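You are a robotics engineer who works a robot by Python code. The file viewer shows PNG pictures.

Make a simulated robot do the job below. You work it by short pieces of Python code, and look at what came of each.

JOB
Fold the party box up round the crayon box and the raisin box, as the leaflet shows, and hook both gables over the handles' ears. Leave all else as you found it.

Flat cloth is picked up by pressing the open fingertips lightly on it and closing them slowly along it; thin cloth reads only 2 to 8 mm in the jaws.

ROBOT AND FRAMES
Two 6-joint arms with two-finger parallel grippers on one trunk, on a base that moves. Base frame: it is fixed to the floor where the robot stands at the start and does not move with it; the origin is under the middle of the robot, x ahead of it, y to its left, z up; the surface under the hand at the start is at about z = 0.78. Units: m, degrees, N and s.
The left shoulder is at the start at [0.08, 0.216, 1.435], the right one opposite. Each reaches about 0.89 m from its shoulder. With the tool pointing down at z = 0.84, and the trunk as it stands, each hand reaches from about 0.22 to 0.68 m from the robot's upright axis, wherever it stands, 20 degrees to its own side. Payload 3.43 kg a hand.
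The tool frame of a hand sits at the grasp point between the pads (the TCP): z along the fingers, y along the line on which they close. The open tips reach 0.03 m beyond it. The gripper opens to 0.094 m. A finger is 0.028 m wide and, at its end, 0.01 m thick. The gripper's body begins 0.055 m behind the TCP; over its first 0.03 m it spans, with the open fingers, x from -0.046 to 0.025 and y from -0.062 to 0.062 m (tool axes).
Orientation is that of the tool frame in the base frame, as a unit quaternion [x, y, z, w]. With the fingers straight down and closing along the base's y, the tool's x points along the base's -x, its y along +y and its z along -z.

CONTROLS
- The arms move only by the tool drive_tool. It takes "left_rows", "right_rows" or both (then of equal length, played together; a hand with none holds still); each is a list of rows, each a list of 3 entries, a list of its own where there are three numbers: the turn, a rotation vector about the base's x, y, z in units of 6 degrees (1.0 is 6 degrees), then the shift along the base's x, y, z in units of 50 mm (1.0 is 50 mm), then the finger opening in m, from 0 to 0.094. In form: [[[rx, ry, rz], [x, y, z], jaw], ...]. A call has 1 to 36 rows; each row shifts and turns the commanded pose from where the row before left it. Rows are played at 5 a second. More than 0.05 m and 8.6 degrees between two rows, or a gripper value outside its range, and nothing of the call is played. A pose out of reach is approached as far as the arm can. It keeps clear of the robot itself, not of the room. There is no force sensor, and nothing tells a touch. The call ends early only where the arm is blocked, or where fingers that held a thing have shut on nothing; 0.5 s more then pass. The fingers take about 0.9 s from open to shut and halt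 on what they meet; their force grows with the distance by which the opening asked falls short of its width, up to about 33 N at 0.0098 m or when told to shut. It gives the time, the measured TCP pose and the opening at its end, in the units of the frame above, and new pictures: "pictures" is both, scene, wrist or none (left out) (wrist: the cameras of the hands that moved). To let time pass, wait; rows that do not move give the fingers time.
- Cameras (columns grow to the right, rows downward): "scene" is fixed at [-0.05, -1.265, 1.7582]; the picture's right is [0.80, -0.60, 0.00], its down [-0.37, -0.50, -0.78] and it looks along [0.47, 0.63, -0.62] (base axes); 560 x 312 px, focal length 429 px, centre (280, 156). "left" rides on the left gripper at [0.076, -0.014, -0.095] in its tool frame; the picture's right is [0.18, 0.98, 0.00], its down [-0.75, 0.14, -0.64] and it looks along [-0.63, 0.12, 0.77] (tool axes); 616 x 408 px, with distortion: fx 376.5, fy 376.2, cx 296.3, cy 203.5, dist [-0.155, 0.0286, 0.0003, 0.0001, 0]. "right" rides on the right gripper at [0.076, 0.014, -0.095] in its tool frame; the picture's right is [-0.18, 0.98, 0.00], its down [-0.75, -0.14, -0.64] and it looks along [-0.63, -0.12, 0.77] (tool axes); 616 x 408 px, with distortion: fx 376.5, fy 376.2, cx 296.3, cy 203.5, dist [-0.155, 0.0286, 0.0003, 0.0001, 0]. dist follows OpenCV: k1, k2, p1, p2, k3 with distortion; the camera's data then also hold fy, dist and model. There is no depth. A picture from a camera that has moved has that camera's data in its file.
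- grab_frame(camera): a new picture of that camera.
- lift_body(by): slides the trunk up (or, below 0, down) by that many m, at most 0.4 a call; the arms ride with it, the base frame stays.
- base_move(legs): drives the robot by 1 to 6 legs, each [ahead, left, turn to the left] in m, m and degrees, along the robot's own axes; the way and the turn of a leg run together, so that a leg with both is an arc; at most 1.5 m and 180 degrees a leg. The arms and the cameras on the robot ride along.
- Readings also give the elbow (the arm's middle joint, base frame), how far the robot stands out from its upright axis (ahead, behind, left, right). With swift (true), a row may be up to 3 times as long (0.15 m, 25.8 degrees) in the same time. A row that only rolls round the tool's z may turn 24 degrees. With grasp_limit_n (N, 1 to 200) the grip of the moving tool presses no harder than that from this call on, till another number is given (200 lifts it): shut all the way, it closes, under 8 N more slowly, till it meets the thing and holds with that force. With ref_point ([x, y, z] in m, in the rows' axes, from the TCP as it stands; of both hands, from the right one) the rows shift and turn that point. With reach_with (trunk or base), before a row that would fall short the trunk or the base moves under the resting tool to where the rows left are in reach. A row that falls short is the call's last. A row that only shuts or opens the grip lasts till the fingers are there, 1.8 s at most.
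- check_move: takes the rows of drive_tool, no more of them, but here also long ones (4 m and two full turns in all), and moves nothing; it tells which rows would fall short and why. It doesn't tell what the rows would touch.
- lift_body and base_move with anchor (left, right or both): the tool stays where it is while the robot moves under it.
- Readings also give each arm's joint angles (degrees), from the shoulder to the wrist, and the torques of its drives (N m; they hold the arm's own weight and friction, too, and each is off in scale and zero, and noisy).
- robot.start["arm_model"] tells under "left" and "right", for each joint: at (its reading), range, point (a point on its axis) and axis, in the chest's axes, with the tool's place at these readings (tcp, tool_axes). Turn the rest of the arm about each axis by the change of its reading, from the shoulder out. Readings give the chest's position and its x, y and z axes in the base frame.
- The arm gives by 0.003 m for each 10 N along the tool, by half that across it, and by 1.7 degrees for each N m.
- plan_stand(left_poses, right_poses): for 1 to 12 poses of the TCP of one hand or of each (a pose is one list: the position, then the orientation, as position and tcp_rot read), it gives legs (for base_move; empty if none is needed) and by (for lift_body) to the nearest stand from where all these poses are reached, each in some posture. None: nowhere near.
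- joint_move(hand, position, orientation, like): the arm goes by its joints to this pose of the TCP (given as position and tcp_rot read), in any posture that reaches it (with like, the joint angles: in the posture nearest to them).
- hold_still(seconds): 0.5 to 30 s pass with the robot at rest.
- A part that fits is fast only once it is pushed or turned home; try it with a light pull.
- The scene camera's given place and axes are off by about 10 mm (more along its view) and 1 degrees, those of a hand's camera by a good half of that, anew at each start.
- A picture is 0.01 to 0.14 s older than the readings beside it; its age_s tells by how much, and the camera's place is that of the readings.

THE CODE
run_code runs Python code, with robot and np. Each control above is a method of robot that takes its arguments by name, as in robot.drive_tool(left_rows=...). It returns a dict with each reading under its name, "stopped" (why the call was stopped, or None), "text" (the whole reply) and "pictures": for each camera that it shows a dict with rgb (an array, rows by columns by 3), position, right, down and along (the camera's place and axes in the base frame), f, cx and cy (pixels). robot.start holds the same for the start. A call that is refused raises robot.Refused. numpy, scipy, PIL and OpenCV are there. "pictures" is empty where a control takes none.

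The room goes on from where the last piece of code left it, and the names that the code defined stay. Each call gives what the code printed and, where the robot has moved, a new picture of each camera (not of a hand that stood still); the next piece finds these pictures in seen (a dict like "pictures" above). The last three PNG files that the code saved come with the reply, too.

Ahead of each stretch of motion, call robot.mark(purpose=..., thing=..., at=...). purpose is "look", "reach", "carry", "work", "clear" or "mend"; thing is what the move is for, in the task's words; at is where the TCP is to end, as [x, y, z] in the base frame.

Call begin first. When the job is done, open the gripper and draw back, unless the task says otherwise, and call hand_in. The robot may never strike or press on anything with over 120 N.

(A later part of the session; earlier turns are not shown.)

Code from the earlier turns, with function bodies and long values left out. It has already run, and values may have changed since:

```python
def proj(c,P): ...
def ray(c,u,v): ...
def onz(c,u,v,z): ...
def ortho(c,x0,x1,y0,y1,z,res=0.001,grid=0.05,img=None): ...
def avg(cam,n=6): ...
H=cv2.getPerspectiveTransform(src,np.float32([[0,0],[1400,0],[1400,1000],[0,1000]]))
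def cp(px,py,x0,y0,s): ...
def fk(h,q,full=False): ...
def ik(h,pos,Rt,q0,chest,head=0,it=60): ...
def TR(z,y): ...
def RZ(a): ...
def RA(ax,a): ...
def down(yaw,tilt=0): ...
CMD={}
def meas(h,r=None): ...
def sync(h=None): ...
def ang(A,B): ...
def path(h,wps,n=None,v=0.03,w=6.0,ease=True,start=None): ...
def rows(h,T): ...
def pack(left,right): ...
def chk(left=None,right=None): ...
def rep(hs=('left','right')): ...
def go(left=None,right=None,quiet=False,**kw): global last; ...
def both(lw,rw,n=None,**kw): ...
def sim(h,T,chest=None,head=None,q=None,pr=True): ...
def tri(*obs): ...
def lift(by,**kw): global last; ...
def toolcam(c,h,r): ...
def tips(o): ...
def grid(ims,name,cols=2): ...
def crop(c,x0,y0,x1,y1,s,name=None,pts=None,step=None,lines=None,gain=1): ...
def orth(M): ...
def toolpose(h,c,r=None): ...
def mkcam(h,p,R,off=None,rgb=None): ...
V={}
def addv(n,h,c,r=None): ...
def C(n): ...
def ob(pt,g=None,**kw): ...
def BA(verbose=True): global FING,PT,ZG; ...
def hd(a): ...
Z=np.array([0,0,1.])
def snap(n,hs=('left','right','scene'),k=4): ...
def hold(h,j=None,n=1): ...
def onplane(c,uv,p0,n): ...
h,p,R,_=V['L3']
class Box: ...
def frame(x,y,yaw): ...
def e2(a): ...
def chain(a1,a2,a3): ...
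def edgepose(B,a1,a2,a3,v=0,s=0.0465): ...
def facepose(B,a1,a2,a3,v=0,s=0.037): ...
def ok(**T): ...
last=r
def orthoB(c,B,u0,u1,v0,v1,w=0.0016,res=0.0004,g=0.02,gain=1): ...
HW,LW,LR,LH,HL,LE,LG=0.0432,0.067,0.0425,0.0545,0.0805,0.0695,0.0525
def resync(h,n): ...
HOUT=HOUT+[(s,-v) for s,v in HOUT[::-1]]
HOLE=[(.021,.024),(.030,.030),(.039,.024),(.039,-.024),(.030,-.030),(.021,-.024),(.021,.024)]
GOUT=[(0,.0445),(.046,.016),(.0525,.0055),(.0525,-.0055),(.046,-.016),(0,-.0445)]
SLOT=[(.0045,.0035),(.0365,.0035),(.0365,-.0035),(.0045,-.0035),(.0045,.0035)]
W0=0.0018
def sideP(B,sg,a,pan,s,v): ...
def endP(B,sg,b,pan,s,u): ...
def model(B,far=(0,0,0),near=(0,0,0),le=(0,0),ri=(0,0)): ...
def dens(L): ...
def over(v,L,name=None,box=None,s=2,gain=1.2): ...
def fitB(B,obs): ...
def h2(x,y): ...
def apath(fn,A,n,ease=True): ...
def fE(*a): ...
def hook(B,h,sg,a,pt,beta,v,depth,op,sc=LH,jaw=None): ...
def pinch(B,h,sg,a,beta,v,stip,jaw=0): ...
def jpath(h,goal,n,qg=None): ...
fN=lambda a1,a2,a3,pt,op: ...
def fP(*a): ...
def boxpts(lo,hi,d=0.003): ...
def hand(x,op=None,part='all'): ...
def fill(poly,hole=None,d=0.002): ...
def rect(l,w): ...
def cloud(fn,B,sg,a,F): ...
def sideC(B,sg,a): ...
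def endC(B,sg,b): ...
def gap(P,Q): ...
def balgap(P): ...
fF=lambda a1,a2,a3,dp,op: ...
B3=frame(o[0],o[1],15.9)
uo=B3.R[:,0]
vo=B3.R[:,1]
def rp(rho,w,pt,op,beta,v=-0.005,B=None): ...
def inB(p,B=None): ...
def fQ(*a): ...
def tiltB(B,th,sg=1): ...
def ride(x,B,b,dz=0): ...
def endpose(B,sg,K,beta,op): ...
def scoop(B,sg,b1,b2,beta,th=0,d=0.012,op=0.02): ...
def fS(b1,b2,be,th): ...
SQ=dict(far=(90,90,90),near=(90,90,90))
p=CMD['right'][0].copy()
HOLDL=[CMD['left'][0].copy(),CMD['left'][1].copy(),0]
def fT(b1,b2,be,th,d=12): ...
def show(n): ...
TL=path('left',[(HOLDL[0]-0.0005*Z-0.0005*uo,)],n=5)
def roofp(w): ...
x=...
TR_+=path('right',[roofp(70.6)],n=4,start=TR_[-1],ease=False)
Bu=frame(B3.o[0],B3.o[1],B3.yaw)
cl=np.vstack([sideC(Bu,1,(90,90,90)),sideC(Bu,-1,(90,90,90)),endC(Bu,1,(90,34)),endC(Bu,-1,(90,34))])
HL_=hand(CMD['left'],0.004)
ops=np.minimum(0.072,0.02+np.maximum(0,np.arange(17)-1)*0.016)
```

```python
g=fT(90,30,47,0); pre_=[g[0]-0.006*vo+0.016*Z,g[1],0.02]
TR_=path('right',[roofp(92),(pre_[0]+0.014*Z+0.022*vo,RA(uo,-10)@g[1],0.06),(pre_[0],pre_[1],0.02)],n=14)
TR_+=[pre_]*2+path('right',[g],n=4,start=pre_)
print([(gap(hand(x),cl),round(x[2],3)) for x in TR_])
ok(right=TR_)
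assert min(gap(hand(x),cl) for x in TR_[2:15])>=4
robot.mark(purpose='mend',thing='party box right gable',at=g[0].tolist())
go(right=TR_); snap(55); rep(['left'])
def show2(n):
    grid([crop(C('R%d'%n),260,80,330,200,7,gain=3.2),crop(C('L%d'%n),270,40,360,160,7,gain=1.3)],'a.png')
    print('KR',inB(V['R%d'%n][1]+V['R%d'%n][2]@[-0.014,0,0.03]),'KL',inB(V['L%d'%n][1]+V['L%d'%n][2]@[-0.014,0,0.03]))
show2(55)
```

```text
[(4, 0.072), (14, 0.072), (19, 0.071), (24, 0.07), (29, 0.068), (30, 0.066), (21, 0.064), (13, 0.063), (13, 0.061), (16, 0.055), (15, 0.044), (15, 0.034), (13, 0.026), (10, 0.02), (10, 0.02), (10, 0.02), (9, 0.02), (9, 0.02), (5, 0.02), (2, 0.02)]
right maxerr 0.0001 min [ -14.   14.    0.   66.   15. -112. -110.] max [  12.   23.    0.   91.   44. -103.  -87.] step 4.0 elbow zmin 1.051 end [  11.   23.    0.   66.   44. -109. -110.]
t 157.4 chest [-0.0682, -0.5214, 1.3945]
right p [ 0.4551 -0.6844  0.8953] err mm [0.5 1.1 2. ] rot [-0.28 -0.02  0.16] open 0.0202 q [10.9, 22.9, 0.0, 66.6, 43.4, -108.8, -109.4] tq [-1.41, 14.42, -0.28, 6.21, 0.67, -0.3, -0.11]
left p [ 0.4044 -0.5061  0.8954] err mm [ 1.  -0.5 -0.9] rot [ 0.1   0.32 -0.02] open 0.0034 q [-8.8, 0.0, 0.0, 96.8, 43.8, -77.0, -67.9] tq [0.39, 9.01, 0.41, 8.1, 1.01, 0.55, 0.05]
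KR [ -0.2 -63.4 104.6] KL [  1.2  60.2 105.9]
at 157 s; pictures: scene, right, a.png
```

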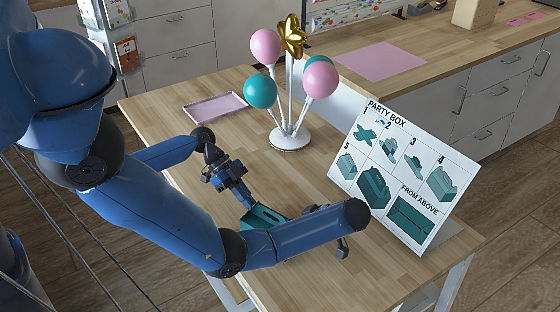

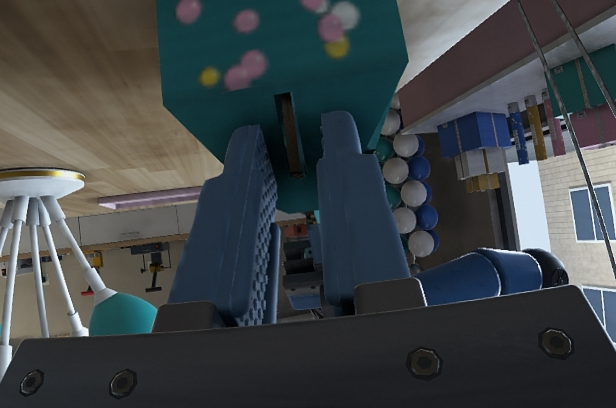

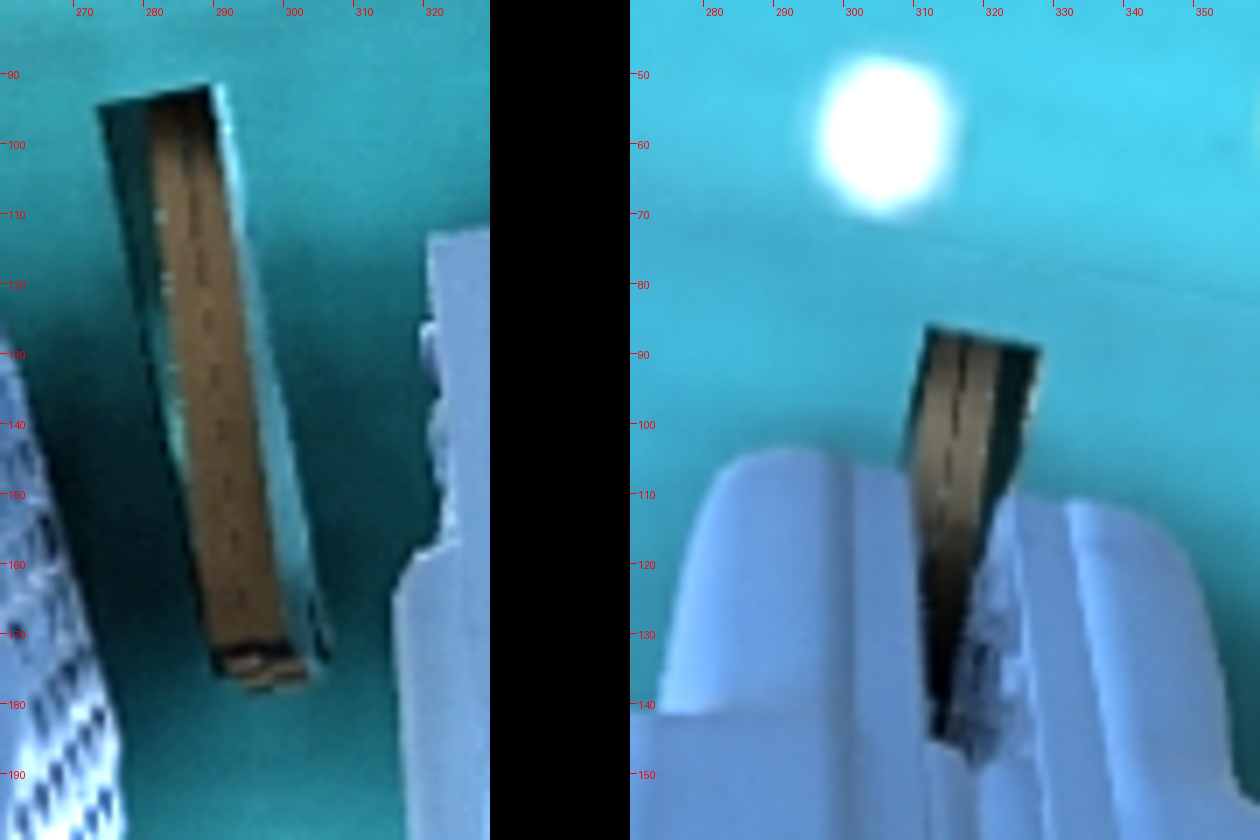

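```python
go(right=apath(fT,[(90,30,47,0),(90,33.5,47,0)],5,ease=False)+[fT(90,33.5,47,0)]*2); snap(56); rep(['left']); show2(56)
```

```text
t 158.9 chest [-0.0682, -0.5213, 1.3945]
right p [ 0.4547 -0.6833  0.8945] err mm [0.6 0.3 2.3] rot [-0.28 -0.02  0.16] open 0.0202 q [10.7, 22.8, 0.0, 66.7, 43.4, -108.5, -109.3] tq [-1.81, 13.86, 0.07, 6.39, 0.86, -0.44, -0.03]
left p [ 0.4043 -0.5059  0.8954] err mm [ 0.9 -0.3 -0.9] rot [ 0.16  0.41 -0.05] open 0.0034 q [-8.8, 0.0, 0.0, 96.8, 43.8, -77.1, -67.9] tq [0.21, 9.73, 0.06, 8.33, 1.1, 0.63, 0.04]
KR [  0.2 -61.5 103.4] KL [  1.1  60.4 105.9]
at 159 s; pictures: scene, a.png
```

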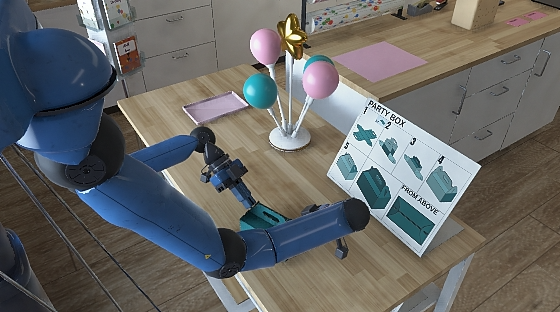

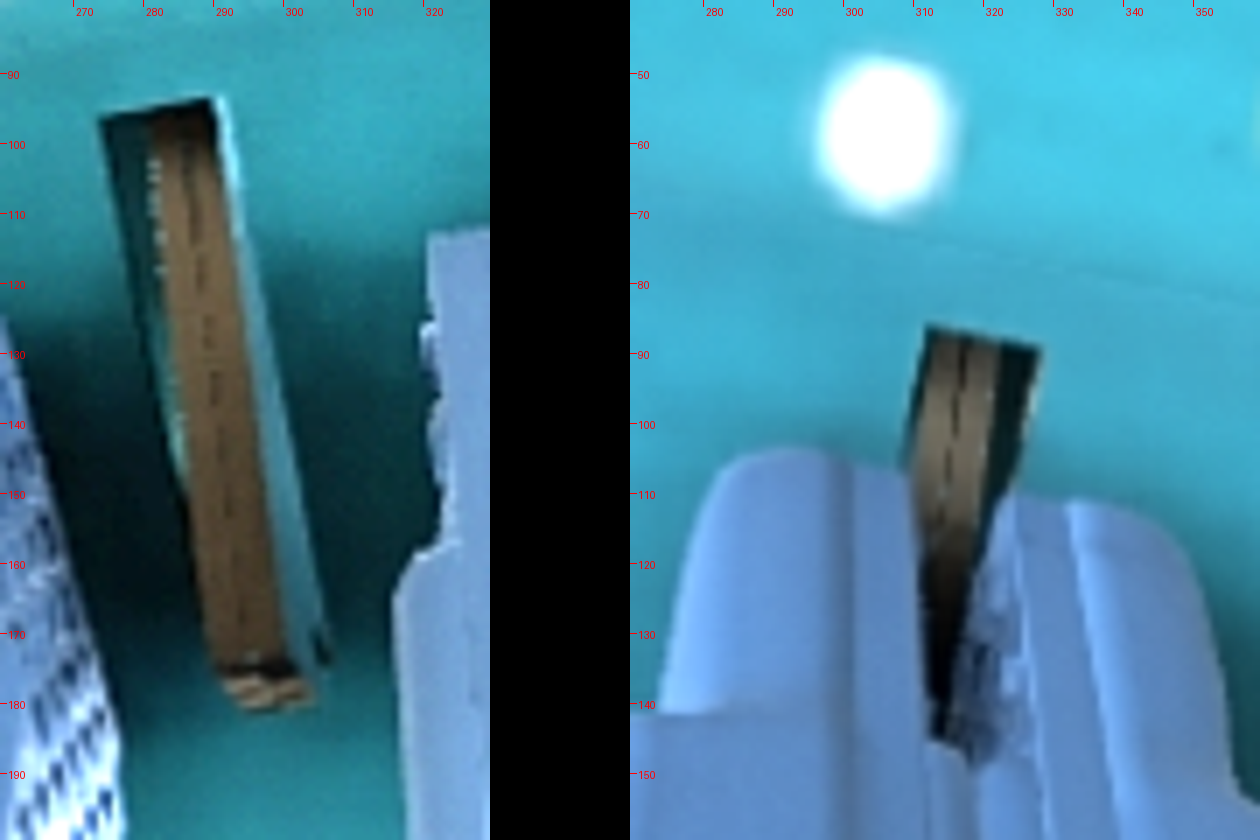

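```python
snap(57)
for h in ('left','right'):
    print(h, np.round(CMD[h][0],4), CMD[h][2], inB(CMD[h][0]))
print(HOLDL)
import inspect
show2(57)
```

```text
left [ 0.4034 -0.5056  0.8963] 0.0 [  0.   91.9 116.3]
right [ 0.4541 -0.6836  0.8922] 0.02 [ -0.  -93.1 112.2]
[array([ 0.4039, -0.5055,  0.8968]), array([[-0.1833,  0.9617,  0.2036],
       [ 0.6435,  0.274 , -0.7147],
       [-0.7431,  0.    , -0.6691]]), 0]
KR [  0.2 -61.5 103.4] KL [  1.1  60.4 105.9]
at 159 s; pictures: a.png
```

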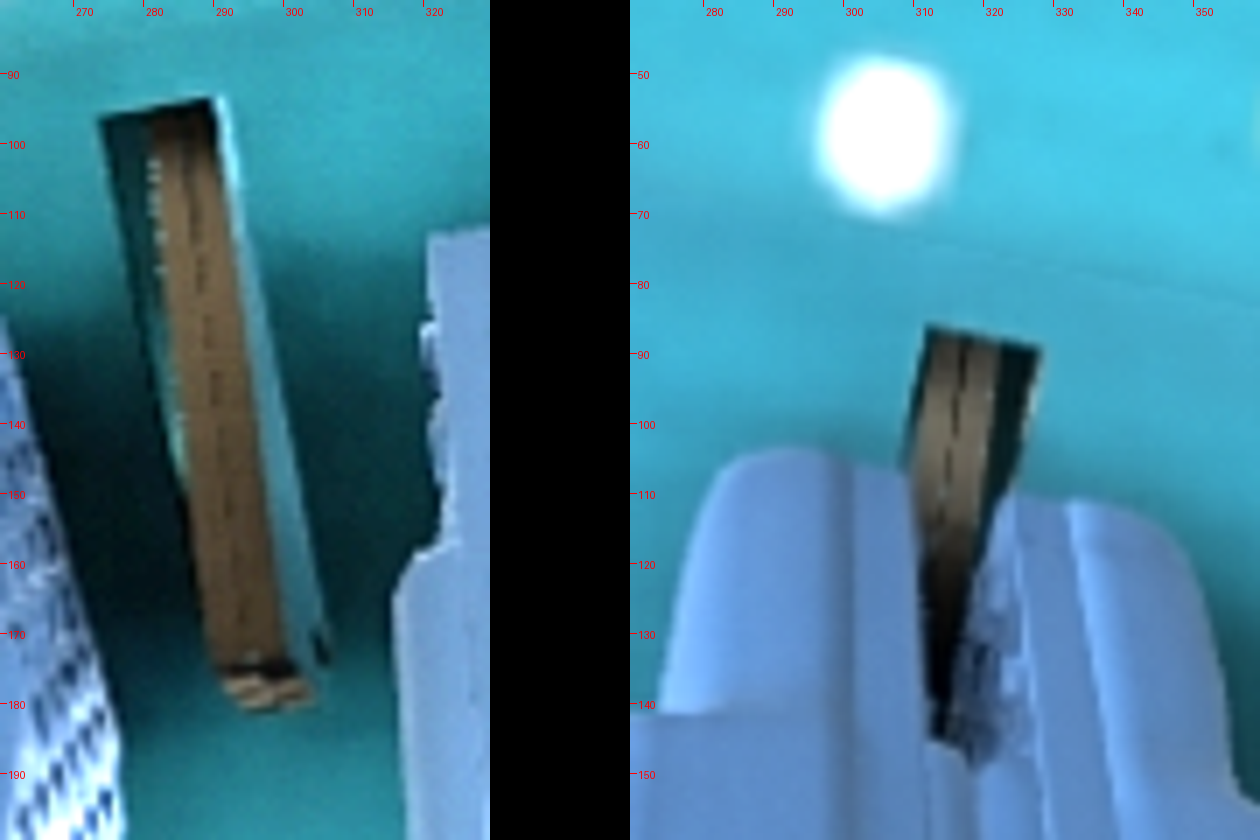

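```python
print(SQ)
crop(C('L57'),0,0,616,408,2,'a.png',gain=1.0)
crop(C('R57'),0,0,616,408,2,'b.png',gain=2.0)
crop(C('S57'),180,100,400,280,5,'c.png',gain=1.0)
```

```text
{'far': (90, 90, 90), 'near': (90, 90, 90)}
at 159 s; pictures: a.png, b.png, c.png
```

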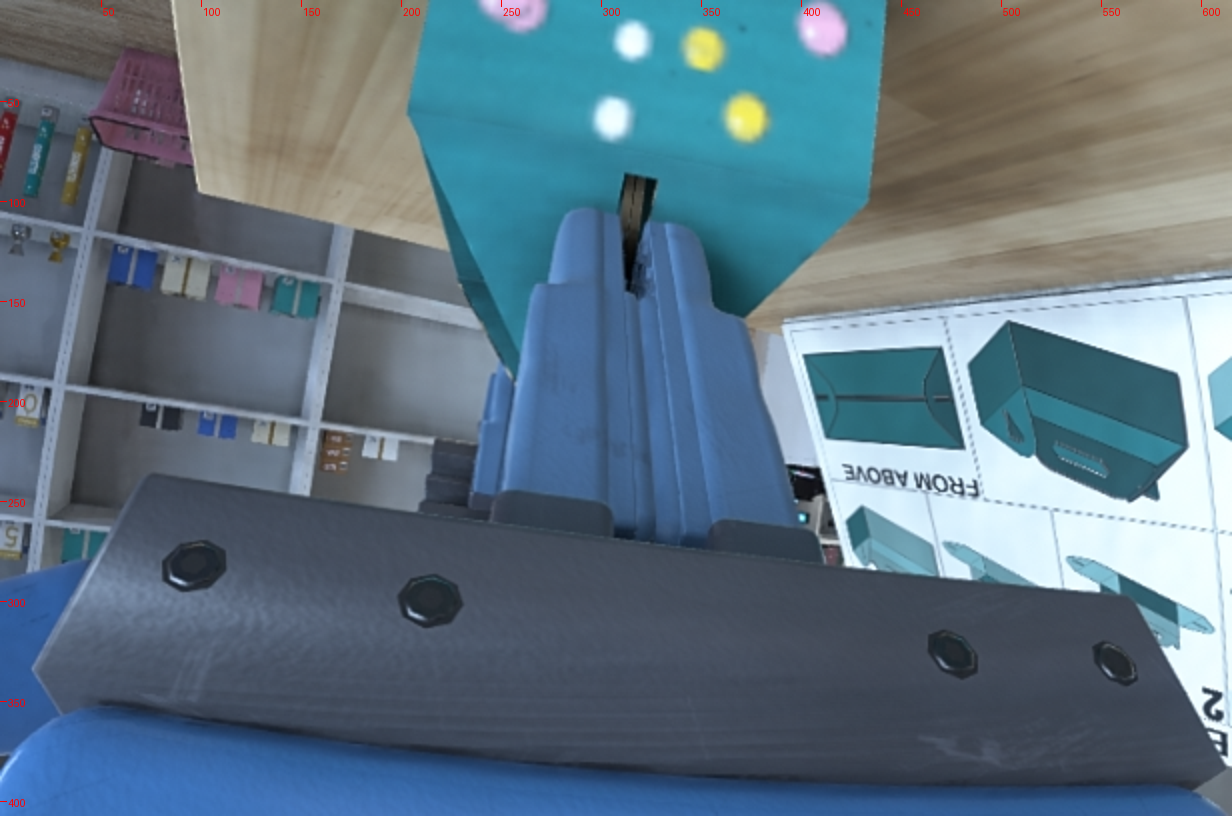

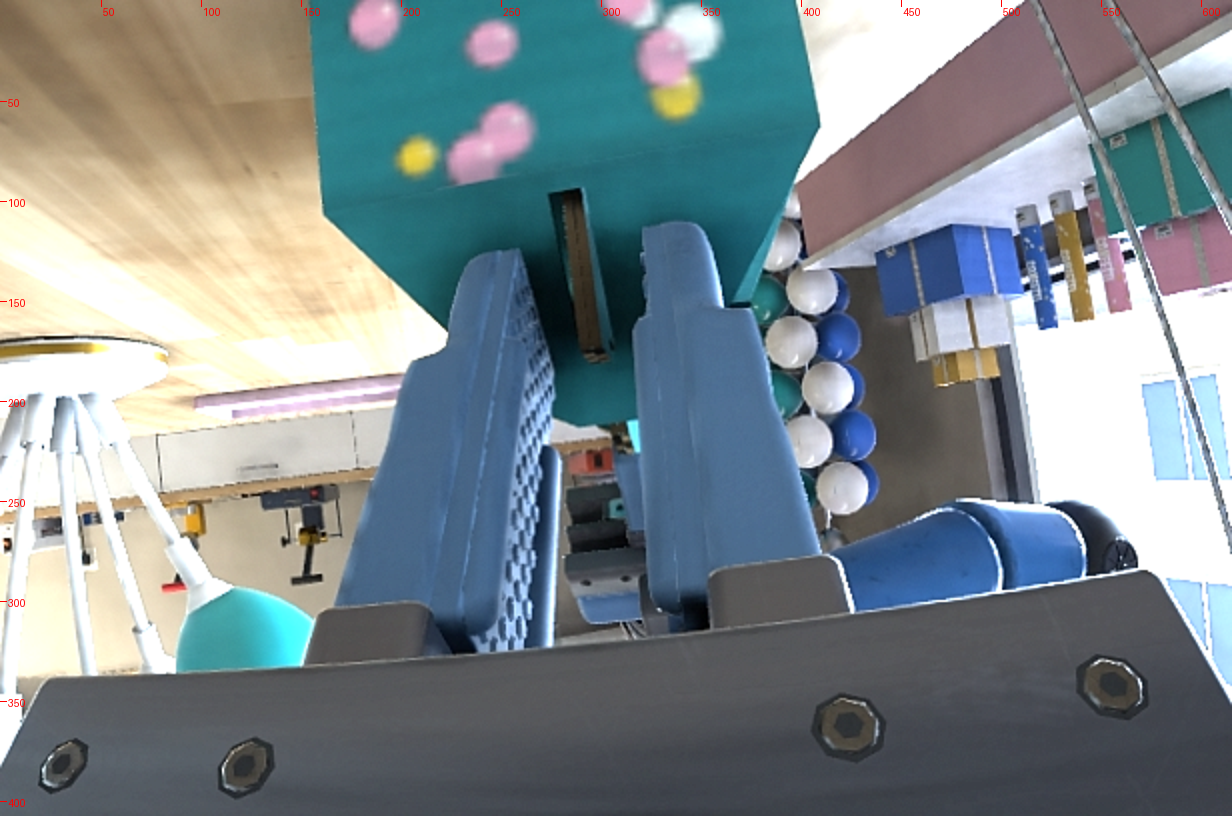

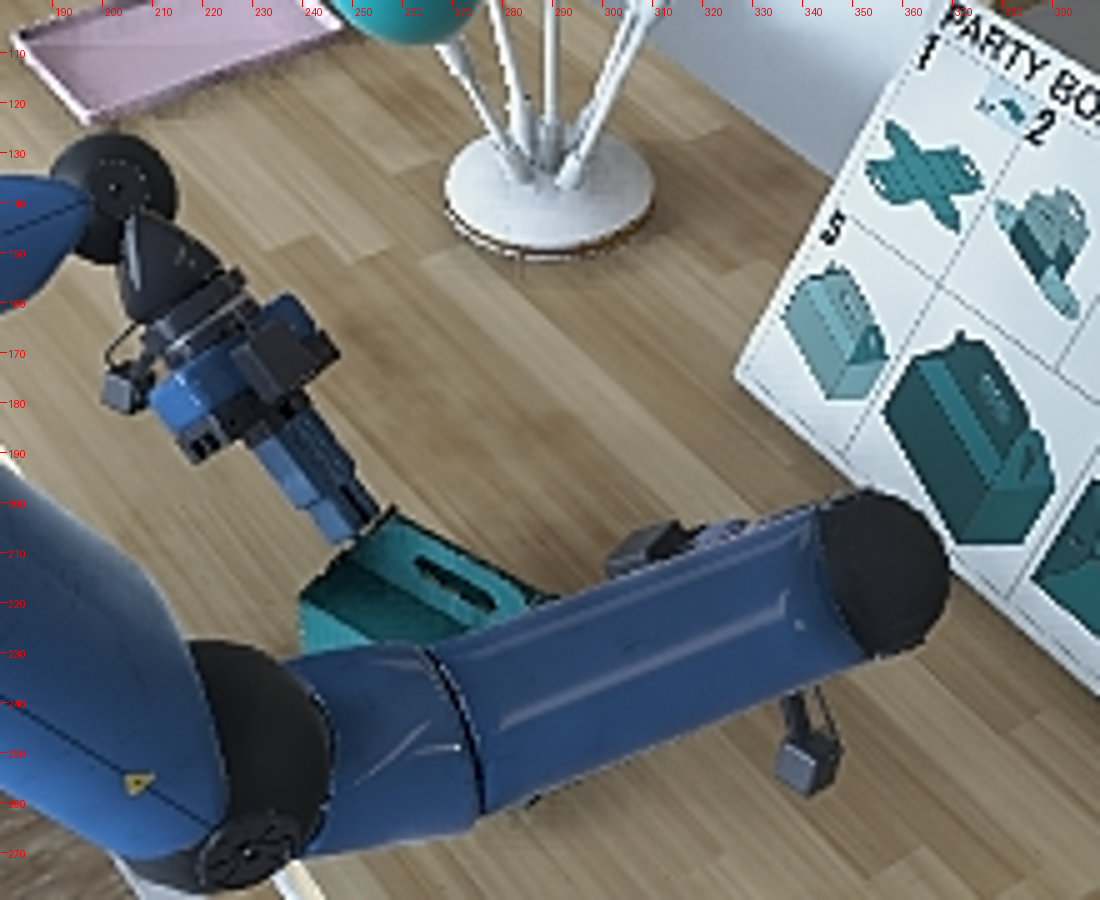

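```python
print('LW',LW,'LR',LR,'LE',LE)
print('HOUT',np.round(np.array(HOUT)*1000,1).tolist())
print('HOLE',np.round(np.array(HOLE)*1000,1).tolist())
print('GOUT',np.round(np.array(GOUT)*1000,1).tolist())
print('SLOT',np.round(np.array(SLOT)*1000,1).tolist())
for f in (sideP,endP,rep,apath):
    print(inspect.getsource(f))
import matplotlib
matplotlib.use('Agg')
import matplotlib.pyplot as plt
fig,ax=plt.subplots(figsize=(12,8))
H=np.array([inB(sideP(B3,1,(90,90,90),2,s,v)) for s,v in HOUT])
ax.plot(H[:,1],H[:,2],'k'); ax.plot(H[:,1],H[:,2]-3,'k:')
for b2 in (25,30,35,40):
    G=np.array([inB(endP(B3,1,(90,b2),1,s,0)) for s in (0,min(s for s,u in SLOT),max(s for s,u in SLOT),0.049)])
    ax.plot(G[:,1],G[:,2],'.-',label=str(b2))
p,R=V['L57'][1],V['L57'][2]
F=np.array([inB(p+R@np.array(x)) for x in ([-.014,0,-.02],[-.014,0,.03],[.014,0,.03],[.014,0,-.02])])
ax.plot(F[:,1],F[:,2],'b')
ax.set_aspect('equal'); ax.set_xlim(20,110); ax.set_ylim(60,130); ax.grid(); ax.legend(); fig.savefig('a.png')
print(last['text'])
```

```text
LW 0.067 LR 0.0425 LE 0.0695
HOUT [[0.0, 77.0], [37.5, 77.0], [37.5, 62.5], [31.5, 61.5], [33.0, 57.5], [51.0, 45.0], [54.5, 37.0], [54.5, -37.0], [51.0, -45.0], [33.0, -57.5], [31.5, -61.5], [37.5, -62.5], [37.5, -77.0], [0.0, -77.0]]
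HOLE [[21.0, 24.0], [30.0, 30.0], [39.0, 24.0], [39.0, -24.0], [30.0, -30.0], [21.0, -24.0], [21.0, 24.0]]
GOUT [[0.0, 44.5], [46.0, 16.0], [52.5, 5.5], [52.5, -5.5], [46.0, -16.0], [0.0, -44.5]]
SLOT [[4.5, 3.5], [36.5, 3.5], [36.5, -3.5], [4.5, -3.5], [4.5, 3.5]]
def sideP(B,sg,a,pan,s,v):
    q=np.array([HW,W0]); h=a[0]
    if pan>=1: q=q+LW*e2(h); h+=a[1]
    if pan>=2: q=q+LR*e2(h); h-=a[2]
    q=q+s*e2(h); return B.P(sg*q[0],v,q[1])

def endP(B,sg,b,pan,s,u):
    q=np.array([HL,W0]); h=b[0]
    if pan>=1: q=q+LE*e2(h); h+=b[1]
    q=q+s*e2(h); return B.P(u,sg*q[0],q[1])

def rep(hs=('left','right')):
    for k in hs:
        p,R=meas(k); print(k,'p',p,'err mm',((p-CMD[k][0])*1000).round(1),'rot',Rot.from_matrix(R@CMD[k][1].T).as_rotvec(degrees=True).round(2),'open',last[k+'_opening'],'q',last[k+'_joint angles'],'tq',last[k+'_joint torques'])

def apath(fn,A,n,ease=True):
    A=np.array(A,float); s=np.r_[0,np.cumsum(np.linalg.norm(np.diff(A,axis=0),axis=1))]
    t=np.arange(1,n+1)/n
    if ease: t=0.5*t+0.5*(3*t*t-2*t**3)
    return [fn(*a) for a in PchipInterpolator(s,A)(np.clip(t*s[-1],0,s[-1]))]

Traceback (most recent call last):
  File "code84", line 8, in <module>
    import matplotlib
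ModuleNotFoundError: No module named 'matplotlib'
at 159 s; pictures: none, as the robot has not moved
```

```python
pl=CMD['left'][0]-0.0022*Z; pr=CMD['right'][0]-0.0018*Z
robot.mark(purpose='clear',thing="handles' ears",at=list(map(float,pl)))
L=path('left',[(pl,None,None)],n=2); L=L+[[pl,CMD['left'][1],0.02]]*2
Rr=path('right',[(pr,None,None)],n=2)
ok(left=L,right=Rr)
go(left=L,right=Rr)
snap(58)
def show3(n):
    grid([crop(C('R%d'%n),255,80,345,200,7,gain=3.0),crop(C('L%d'%n),270,75,360,195,7,gain=1.5)],'a.png')
    print('KR',inB(V['R%d'%n][1]+V['R%d'%n][2]@[-0.014,0,0.03]),'KL',inB(V['L%d'%n][1]+V['L%d'%n][2]@[-0.014,0,0.03]))
show3(58)
```

```text
left maxerr 0.0000 min [ -9.  -0.   0.  97.  44. -77. -68.] max [ -9.  -0.   0.  97.  44. -77. -68.] step 0.0 elbow zmin 1.032 end [ -9.  -0.   0.  97.  44. -77. -68.]
right maxerr 0.0000 min [  11.   23.    0.   66.   43. -108. -110.] max [  11.   23.    0.   66.   44. -108. -110.] step 0.0 elbow zmin 1.075 end [  11.   23.    0.   66.   43. -108. -110.]
t 160.2 chest [-0.0685, -0.5213, 1.3945]
left p [ 0.4034 -0.505   0.8946] err mm [0.  0.6 0.5] rot [-0.1  -0.11  0.07] open 0.0206 q [-8.8, -0.2, 0.0, 96.5, 44.2, -76.4, -68.5] tq [0.36, 7.79, 0.07, 7.62, 0.76, 0.46, 0.01]
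right p [ 0.4542 -0.683   0.8926] err mm [0.1 0.6 2.2] rot [-0.26 -0.16  0.1 ] open 0.0202 q [10.7, 22.8, 0.0, 66.2, 43.3, -108.2, -109.6] tq [-1.79, 13.6, -0.08, 6.5, 0.7, -0.33, -0.04]
KR [ -0.5 -62.1 101.6] KL [  0.8  60.6 104.5]
at 160 s; pictures: scene, left, a.png
```

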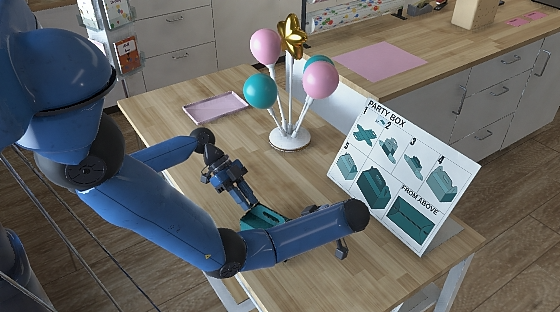

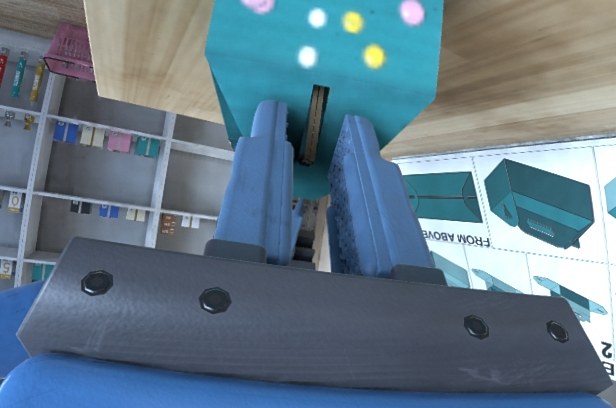

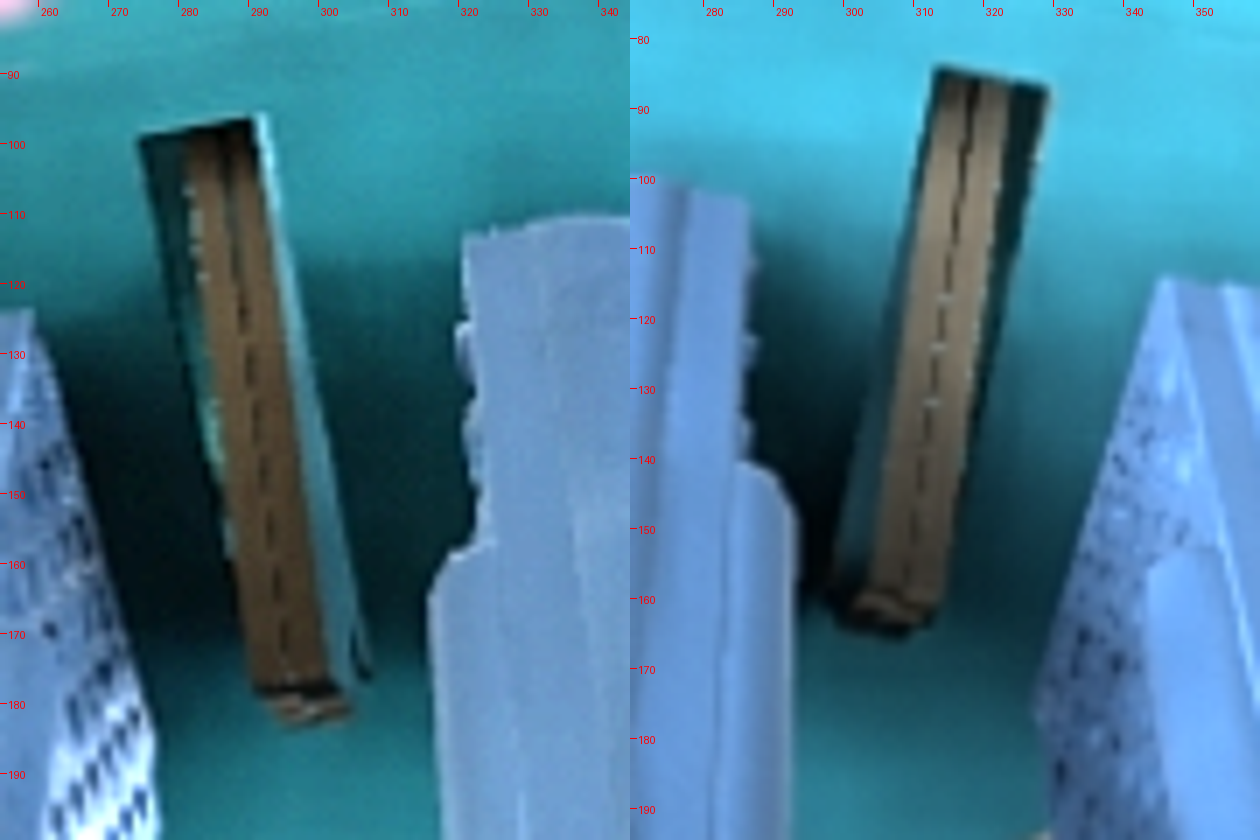

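```python
print(list(V.keys())[-60:])
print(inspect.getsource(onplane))
for k in list(V.keys()):
    if k[0] in 'LR' and k[1:].isdigit() and int(k[1:])>=42:
        print(k, 'K',inB(V[k][1]+V[k][2]@[-0.014,0,0.03]), 'cam',inB(C(k)['position']))
a=avg('left',12); b=avg('right',12)
cl=dict(C('L58')); cl['rgb']=a; cr=dict(C('R58')); cr['rgb']=b
grid([crop(cr,275,150,320,215,14,gain=4.0),crop(cl,285,140,330,205,14,gain=2.5)],'a.png')
```

```text
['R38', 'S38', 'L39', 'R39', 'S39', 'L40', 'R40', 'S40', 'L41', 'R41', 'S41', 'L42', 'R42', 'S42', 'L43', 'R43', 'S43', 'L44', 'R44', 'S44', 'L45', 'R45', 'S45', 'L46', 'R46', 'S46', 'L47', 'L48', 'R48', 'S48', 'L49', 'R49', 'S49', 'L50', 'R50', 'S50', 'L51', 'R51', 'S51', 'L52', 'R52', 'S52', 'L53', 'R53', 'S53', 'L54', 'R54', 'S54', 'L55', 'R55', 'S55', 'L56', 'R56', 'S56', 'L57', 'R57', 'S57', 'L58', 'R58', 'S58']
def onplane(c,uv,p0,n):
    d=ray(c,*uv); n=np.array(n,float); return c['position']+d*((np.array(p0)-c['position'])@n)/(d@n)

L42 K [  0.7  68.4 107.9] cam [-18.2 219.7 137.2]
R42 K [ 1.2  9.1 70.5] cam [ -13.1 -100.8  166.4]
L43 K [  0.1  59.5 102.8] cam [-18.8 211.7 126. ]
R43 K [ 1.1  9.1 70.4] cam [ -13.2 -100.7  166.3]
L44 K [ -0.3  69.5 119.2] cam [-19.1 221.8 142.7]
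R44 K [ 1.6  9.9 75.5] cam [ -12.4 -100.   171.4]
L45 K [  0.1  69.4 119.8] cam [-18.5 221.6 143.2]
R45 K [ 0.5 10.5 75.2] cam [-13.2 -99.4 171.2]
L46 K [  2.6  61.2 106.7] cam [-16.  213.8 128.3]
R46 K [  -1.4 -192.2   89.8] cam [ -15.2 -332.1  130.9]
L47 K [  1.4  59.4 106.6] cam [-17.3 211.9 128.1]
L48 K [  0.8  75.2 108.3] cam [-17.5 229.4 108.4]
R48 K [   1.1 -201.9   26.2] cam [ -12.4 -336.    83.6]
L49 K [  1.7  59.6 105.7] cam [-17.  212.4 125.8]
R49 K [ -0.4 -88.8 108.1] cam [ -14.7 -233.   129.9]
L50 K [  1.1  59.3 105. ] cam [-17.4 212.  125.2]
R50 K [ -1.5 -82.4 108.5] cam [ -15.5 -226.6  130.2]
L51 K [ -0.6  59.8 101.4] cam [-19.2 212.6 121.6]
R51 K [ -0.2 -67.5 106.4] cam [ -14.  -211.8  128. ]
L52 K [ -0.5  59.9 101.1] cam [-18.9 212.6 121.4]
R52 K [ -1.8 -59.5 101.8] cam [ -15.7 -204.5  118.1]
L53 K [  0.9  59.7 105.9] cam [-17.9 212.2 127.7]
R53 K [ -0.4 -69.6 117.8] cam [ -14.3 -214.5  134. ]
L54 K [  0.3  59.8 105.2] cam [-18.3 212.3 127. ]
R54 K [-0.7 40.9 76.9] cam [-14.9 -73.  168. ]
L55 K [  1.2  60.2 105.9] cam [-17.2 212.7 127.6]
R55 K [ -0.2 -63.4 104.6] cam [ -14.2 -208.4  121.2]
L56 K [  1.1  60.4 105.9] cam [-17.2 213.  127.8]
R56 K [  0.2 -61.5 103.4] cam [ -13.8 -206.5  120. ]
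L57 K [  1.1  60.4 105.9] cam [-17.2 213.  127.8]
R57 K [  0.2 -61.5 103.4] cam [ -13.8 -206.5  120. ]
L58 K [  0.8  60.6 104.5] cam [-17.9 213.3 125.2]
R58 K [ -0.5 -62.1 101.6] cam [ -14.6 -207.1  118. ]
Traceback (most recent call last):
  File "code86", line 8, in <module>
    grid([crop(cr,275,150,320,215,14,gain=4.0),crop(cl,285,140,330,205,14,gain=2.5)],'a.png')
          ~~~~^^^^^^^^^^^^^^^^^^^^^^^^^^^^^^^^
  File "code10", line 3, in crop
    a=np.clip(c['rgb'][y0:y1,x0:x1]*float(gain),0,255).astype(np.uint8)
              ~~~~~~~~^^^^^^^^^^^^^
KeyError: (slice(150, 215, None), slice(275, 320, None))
at 160 s; pictures: none, as the robot has not moved
```

```python
cl['rgb']=a['rgb']; cr['rgb']=b['rgb']
grid([crop(cr,275,150,320,215,14,gain=4.0),crop(cl,285,140,330,205,14,gain=2.5)],'a.png')
grid([crop(C('L48'),240,60,400,260,4,gain=1.6),crop(C('L45'),240,20,400,220,4,gain=1.6)],'b.png')
grid([crop(C('R53'),220,20,380,220,4,gain=2.6),crop(C('R55'),220,40,380,240,4,gain=2.6)],'c.png')
```

```text
at 160 s; pictures: a.png, b.png, c.png
```

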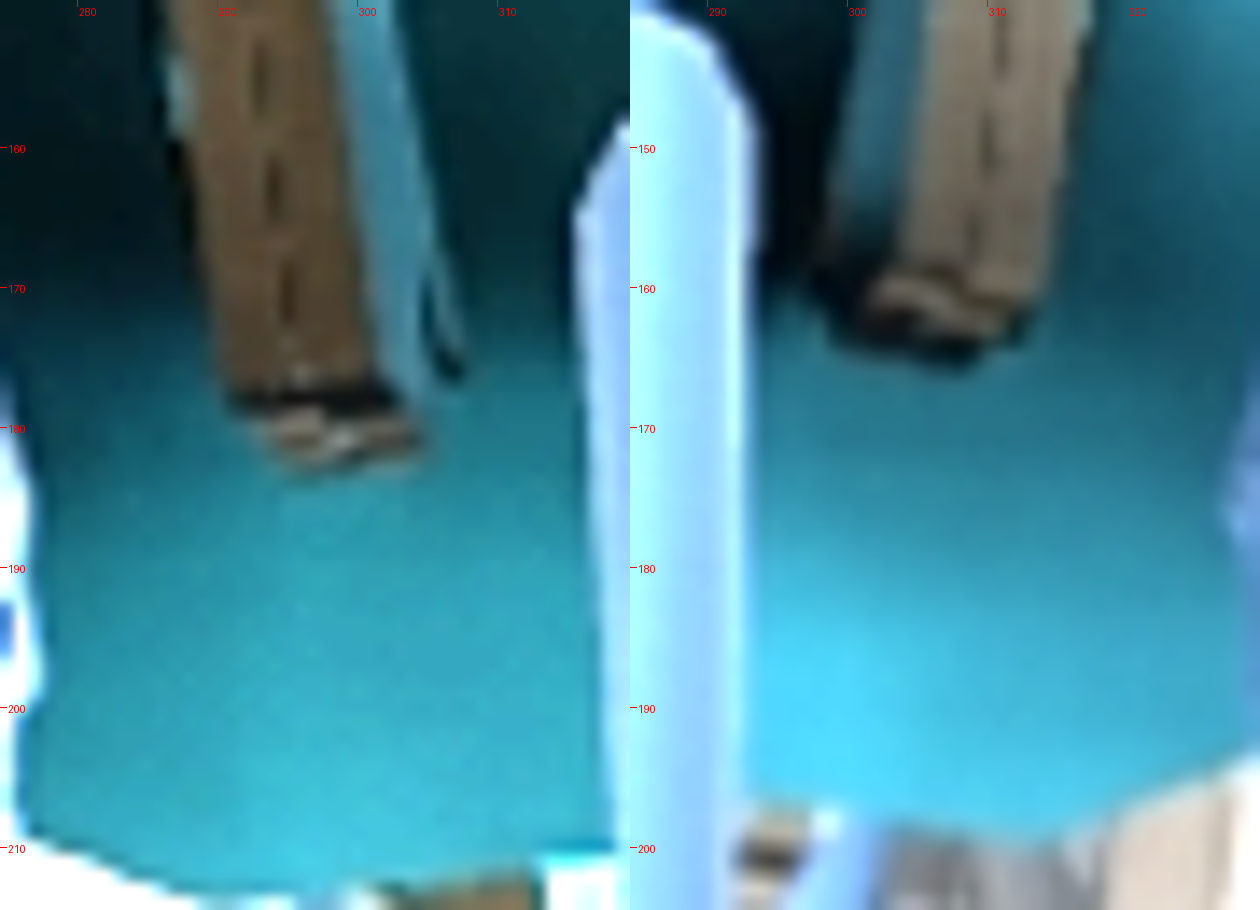

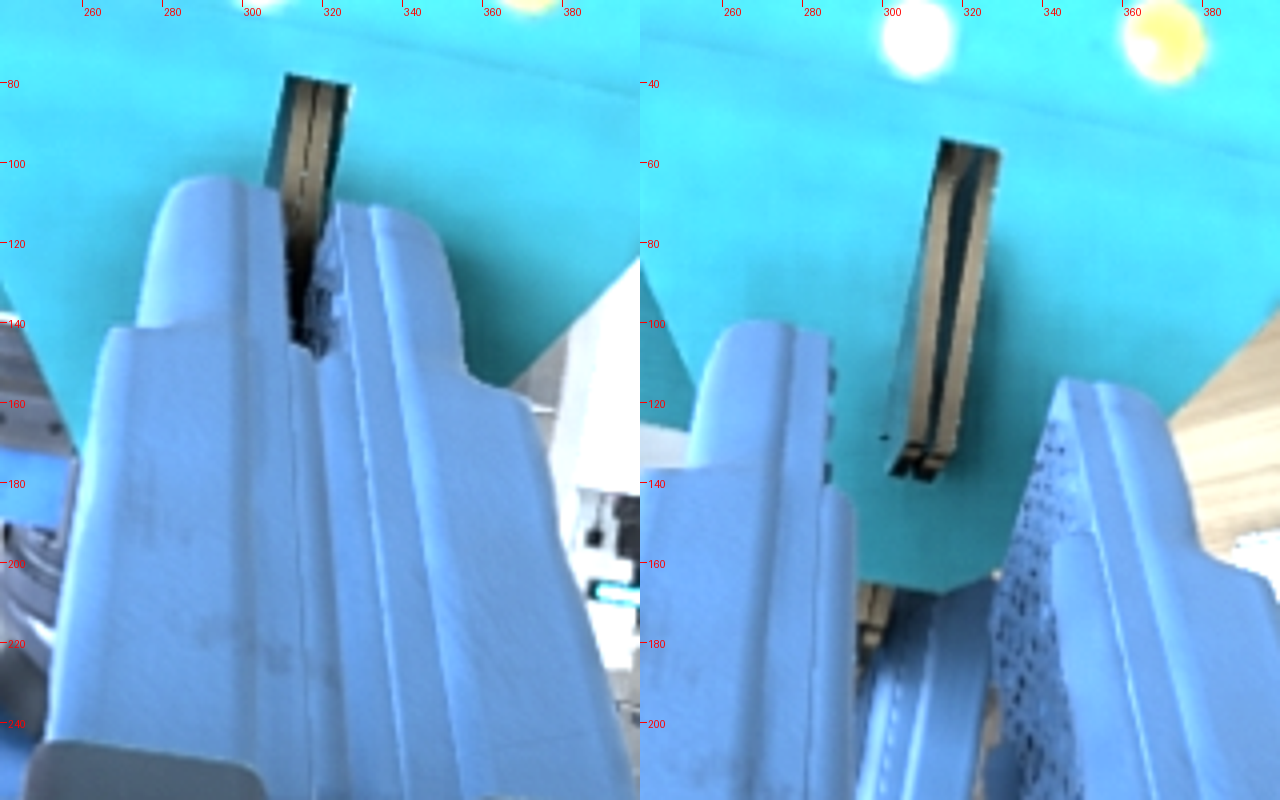

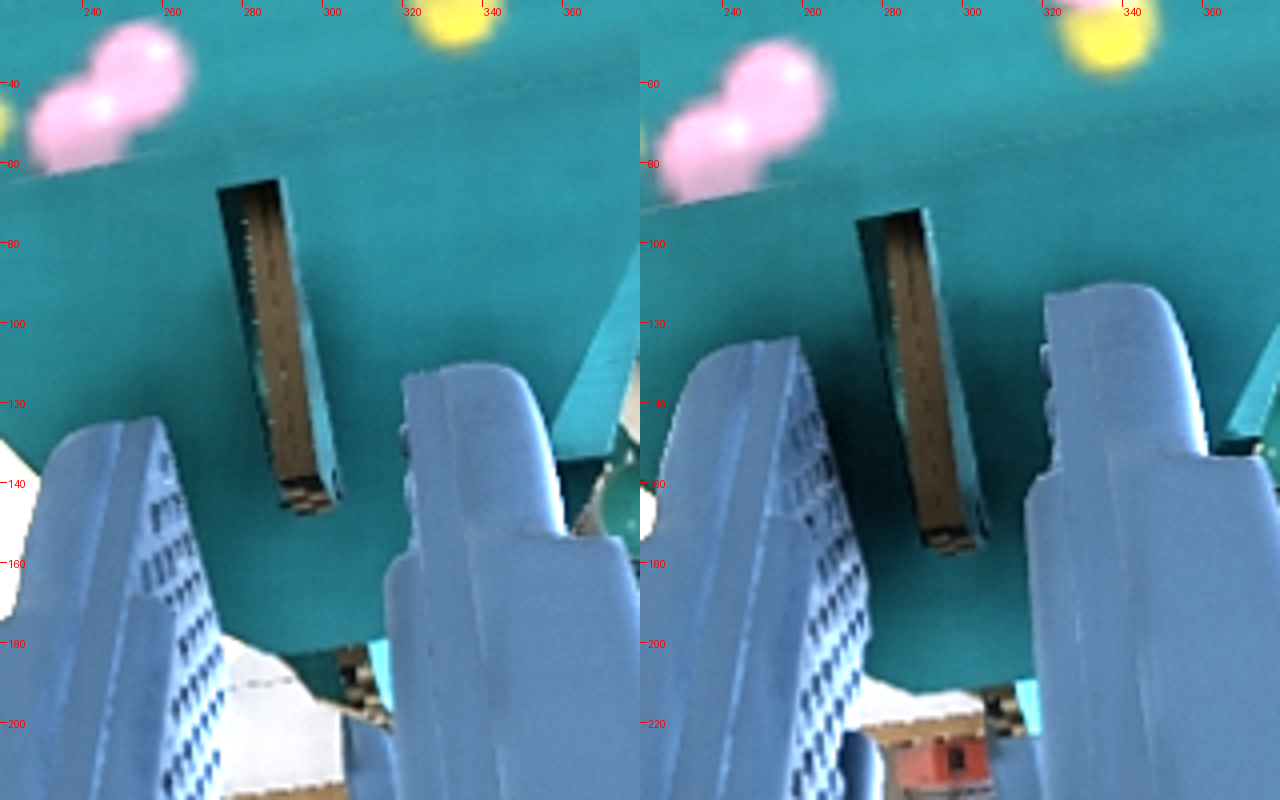

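```python
def gang(view,sg,sb,nose,ear):
    c=C(view); cam=inB(c['position'])
    def d2(uv):
        q=inB(c['position']+ray(c,*uv))-cam; return np.array([sg*q[1],q[2]])
    c2=np.array([sg*cam[1],cam[2]])
    d=d2(sb); S=c2+d*((79.3-c2[0])/d[0])
    d=d2(ear); E=c2+d*((77-c2[0])/d[0])
    d=d2(nose); d/=np.linalg.norm(d); f=c2-S; bb=f@d; t=-bb+np.sqrt(bb*bb-(f@f-48**2)); N=c2+t*d
    print(view,'slot bottom',S.round(1),'ear top',E.round(1),'diff',(E-S)[1].round(1),'nose',N.round(1),'angle',np.degrees(np.arctan2(S[0]-N[0],N[1]-S[1])).round(1))
gang('L45',1,(322,55.3),(312,167),(312,131.5))
gang('L58',1,(321,85.3),(305,198),(309,159.3))
gang('R58',-1,(282.5,97.2),(300,213),(295.5,177))
gang('R53',-1,(281.5,65),(298,182),(294,138.5))
print(HL,W0)
```

```text
L45 slot bottom [79.3 74.2] ear top [ 77.  105.5] diff 31.3 nose [ 55.8 116. ] angle 29.3
L58 slot bottom [79.3 74.9] ear top [ 77.  102.8] diff 27.8 nose [ 54.1 115.8] angle 31.7
R58 slot bottom [79.3 72.6] ear top [ 77.  101.2] diff 28.5 nose [ 53.5 113.1] angle 32.4
R53 slot bottom [79.3 73.6] ear top [ 77. 102.] diff 28.4 nose [ 57.1 116.2] angle 27.5
0.0805 0.0018
at 160 s; pictures: none, as the robot has not moved
```

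```python
pl=CMD['left'][0]; pr=CMD['right'][0]+0.0018*Z
dl=0.87*vo+0.5*Z; dr=-0.87*vo+0.5*Z
S=[0.001,0.0025,0.0045,0.008,0.014,0.021,0.025]
L=[[pl+s*dl,CMD['left'][1],0.02] for s in S]
Rr=[[pr+s*dr,CMD['right'][1],0.02] for s in S]
robot.mark(purpose='clear',thing='gables',at=list(map(float,L[-1][0])))
ok(left=L,right=Rr)
go(left=L,right=Rr)
snap(59,k=8)
grid([crop(C('R59'),250,45,340,185,7,gain=2.6),crop(C('L59'),270,35,360,175,7,gain=1.6)],'a.png')
```

```text
left maxerr 0.0001 min [ -9.  -2.   0.  97.  44. -81. -69.] max [ -6.  -0.   0. 100.  45. -77. -68.] step 1.0 elbow zmin 1.031 end [ -6.  -2.   0. 100.  45. -81. -69.]
right maxerr 0.0001 min [  11.   23.    0.   66.   43. -111. -110.] max [  13.   25.    0.   66.   44. -108. -110.] step 1.0 elbow zmin 1.075 end [  13.   25.    0.   66.   43. -111. -110.]
t 162.0 chest [-0.0684, -0.5214, 1.3945]
left p [ 0.3991 -0.4848  0.9065] err mm [ 1.7 -0.1 -0.1] rot [-0.1  -0.11  0.07] open 0.0206 q [-5.7, -1.5, 0.0, 100.2, 44.7, -80.3, -69.1] tq [0.07, 8.38, -0.04, 7.52, 0.77, 0.45, 0.04]
right p [ 0.4596 -0.7038  0.9066] err mm [-0.4  0.7  1.9] rot [-0.26 -0.16  0.1 ] open 0.0202 q [12.9, 24.5, 0.0, 66.2, 43.1, -110.9, -110.1] tq [-1.22, 14.83, 0.0, 6.41, 0.69, -0.39, -0.07]
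at 162 s; pictures: scene, right, left, a.png
```

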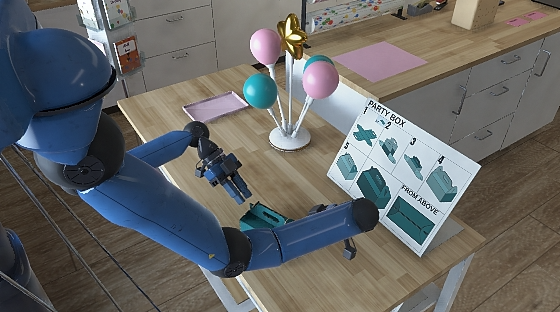

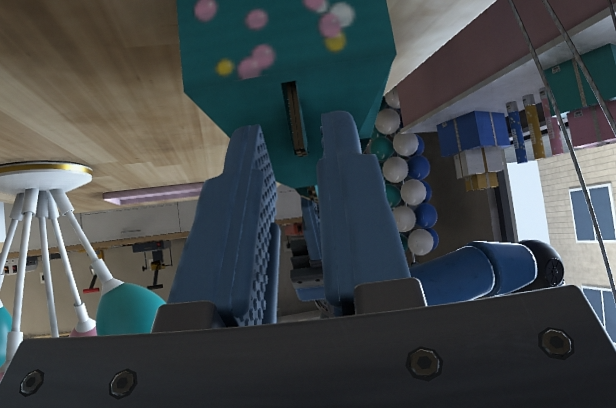

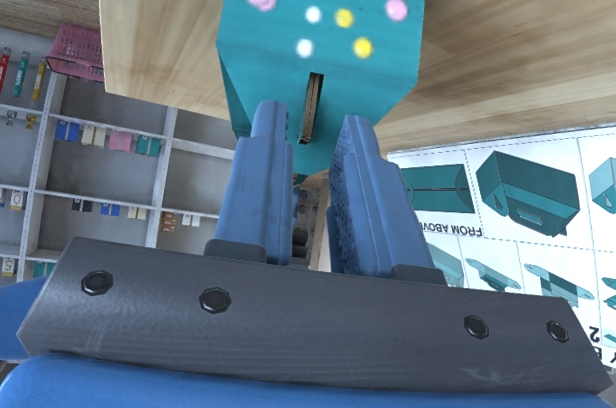

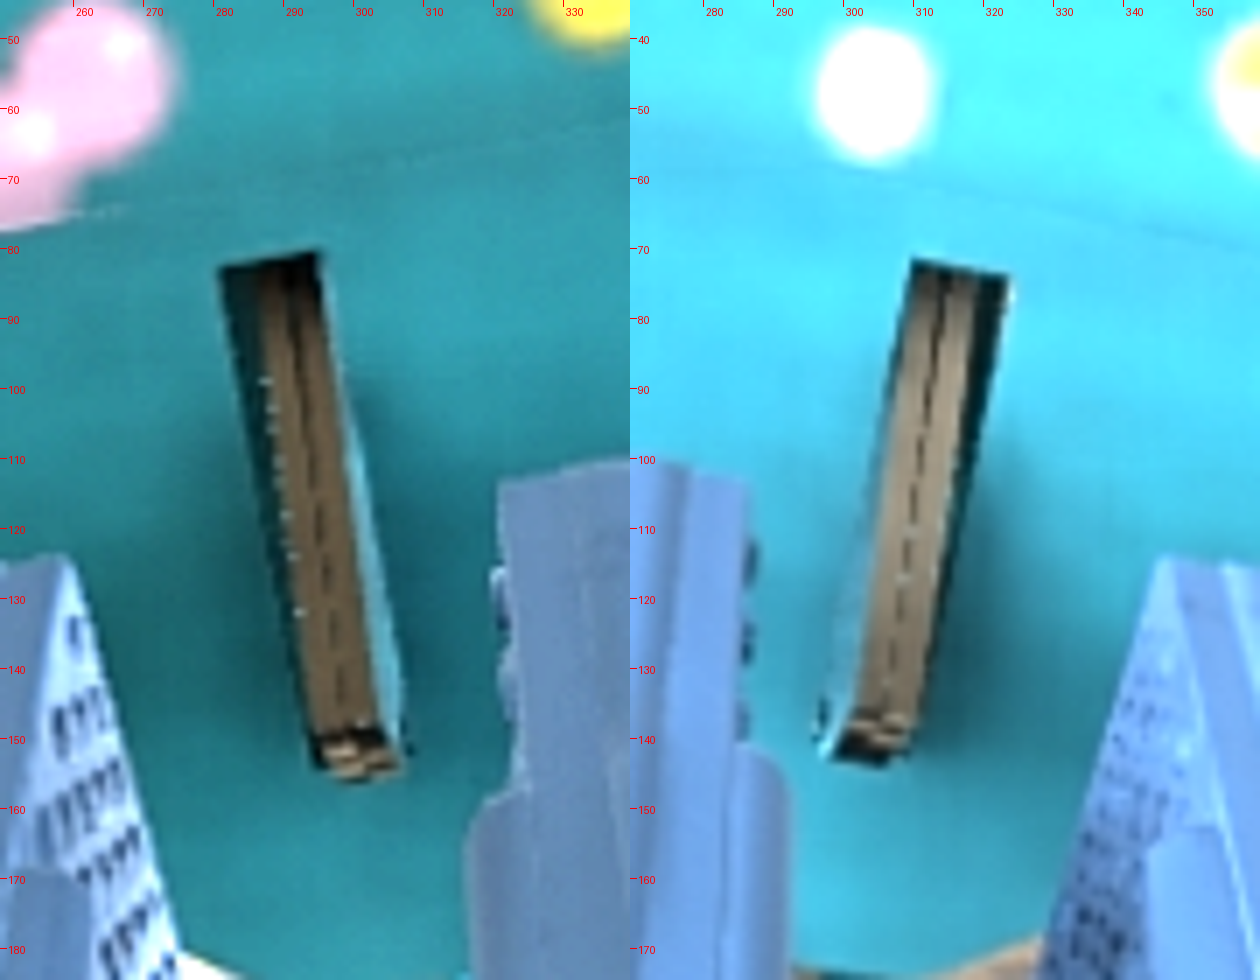

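```python
gang('L59',1,(316.5,72.5),(302,174),(305.5,136))
gang('R59',-1,(288,81.3),(303,187),(298.5,148.5))
last=robot.hold_still(seconds=6)
snap(60,k=8)
grid([crop(C('R59'),280,130,320,175,8,gain=3.0),crop(C('R60'),280,130,320,175,8,gain=3.0),crop(C('L59'),285,118,325,163,8,gain=1.6),crop(C('L60'),285,118,325,163,8,gain=1.6)],'a.png',cols=4)
over('R54',model(B3,le=(90,30),ri=(90,30),**SQ),'b.png',gain=2.0)
crop(C('R54'),0,0,616,408,2,'c.png',gain=2.0)
```

```text
L59 slot bottom [79.3 74.2] ear top [ 77. 102.] diff 27.8 nose [ 55.1 115.6] angle 30.2
R59 slot bottom [79.3 73. ] ear top [ 77.  101.3] diff 28.2 nose [ 56.1 115.1] angle 28.8
at 168 s; pictures: scene, a.png, b.png, c.png
```

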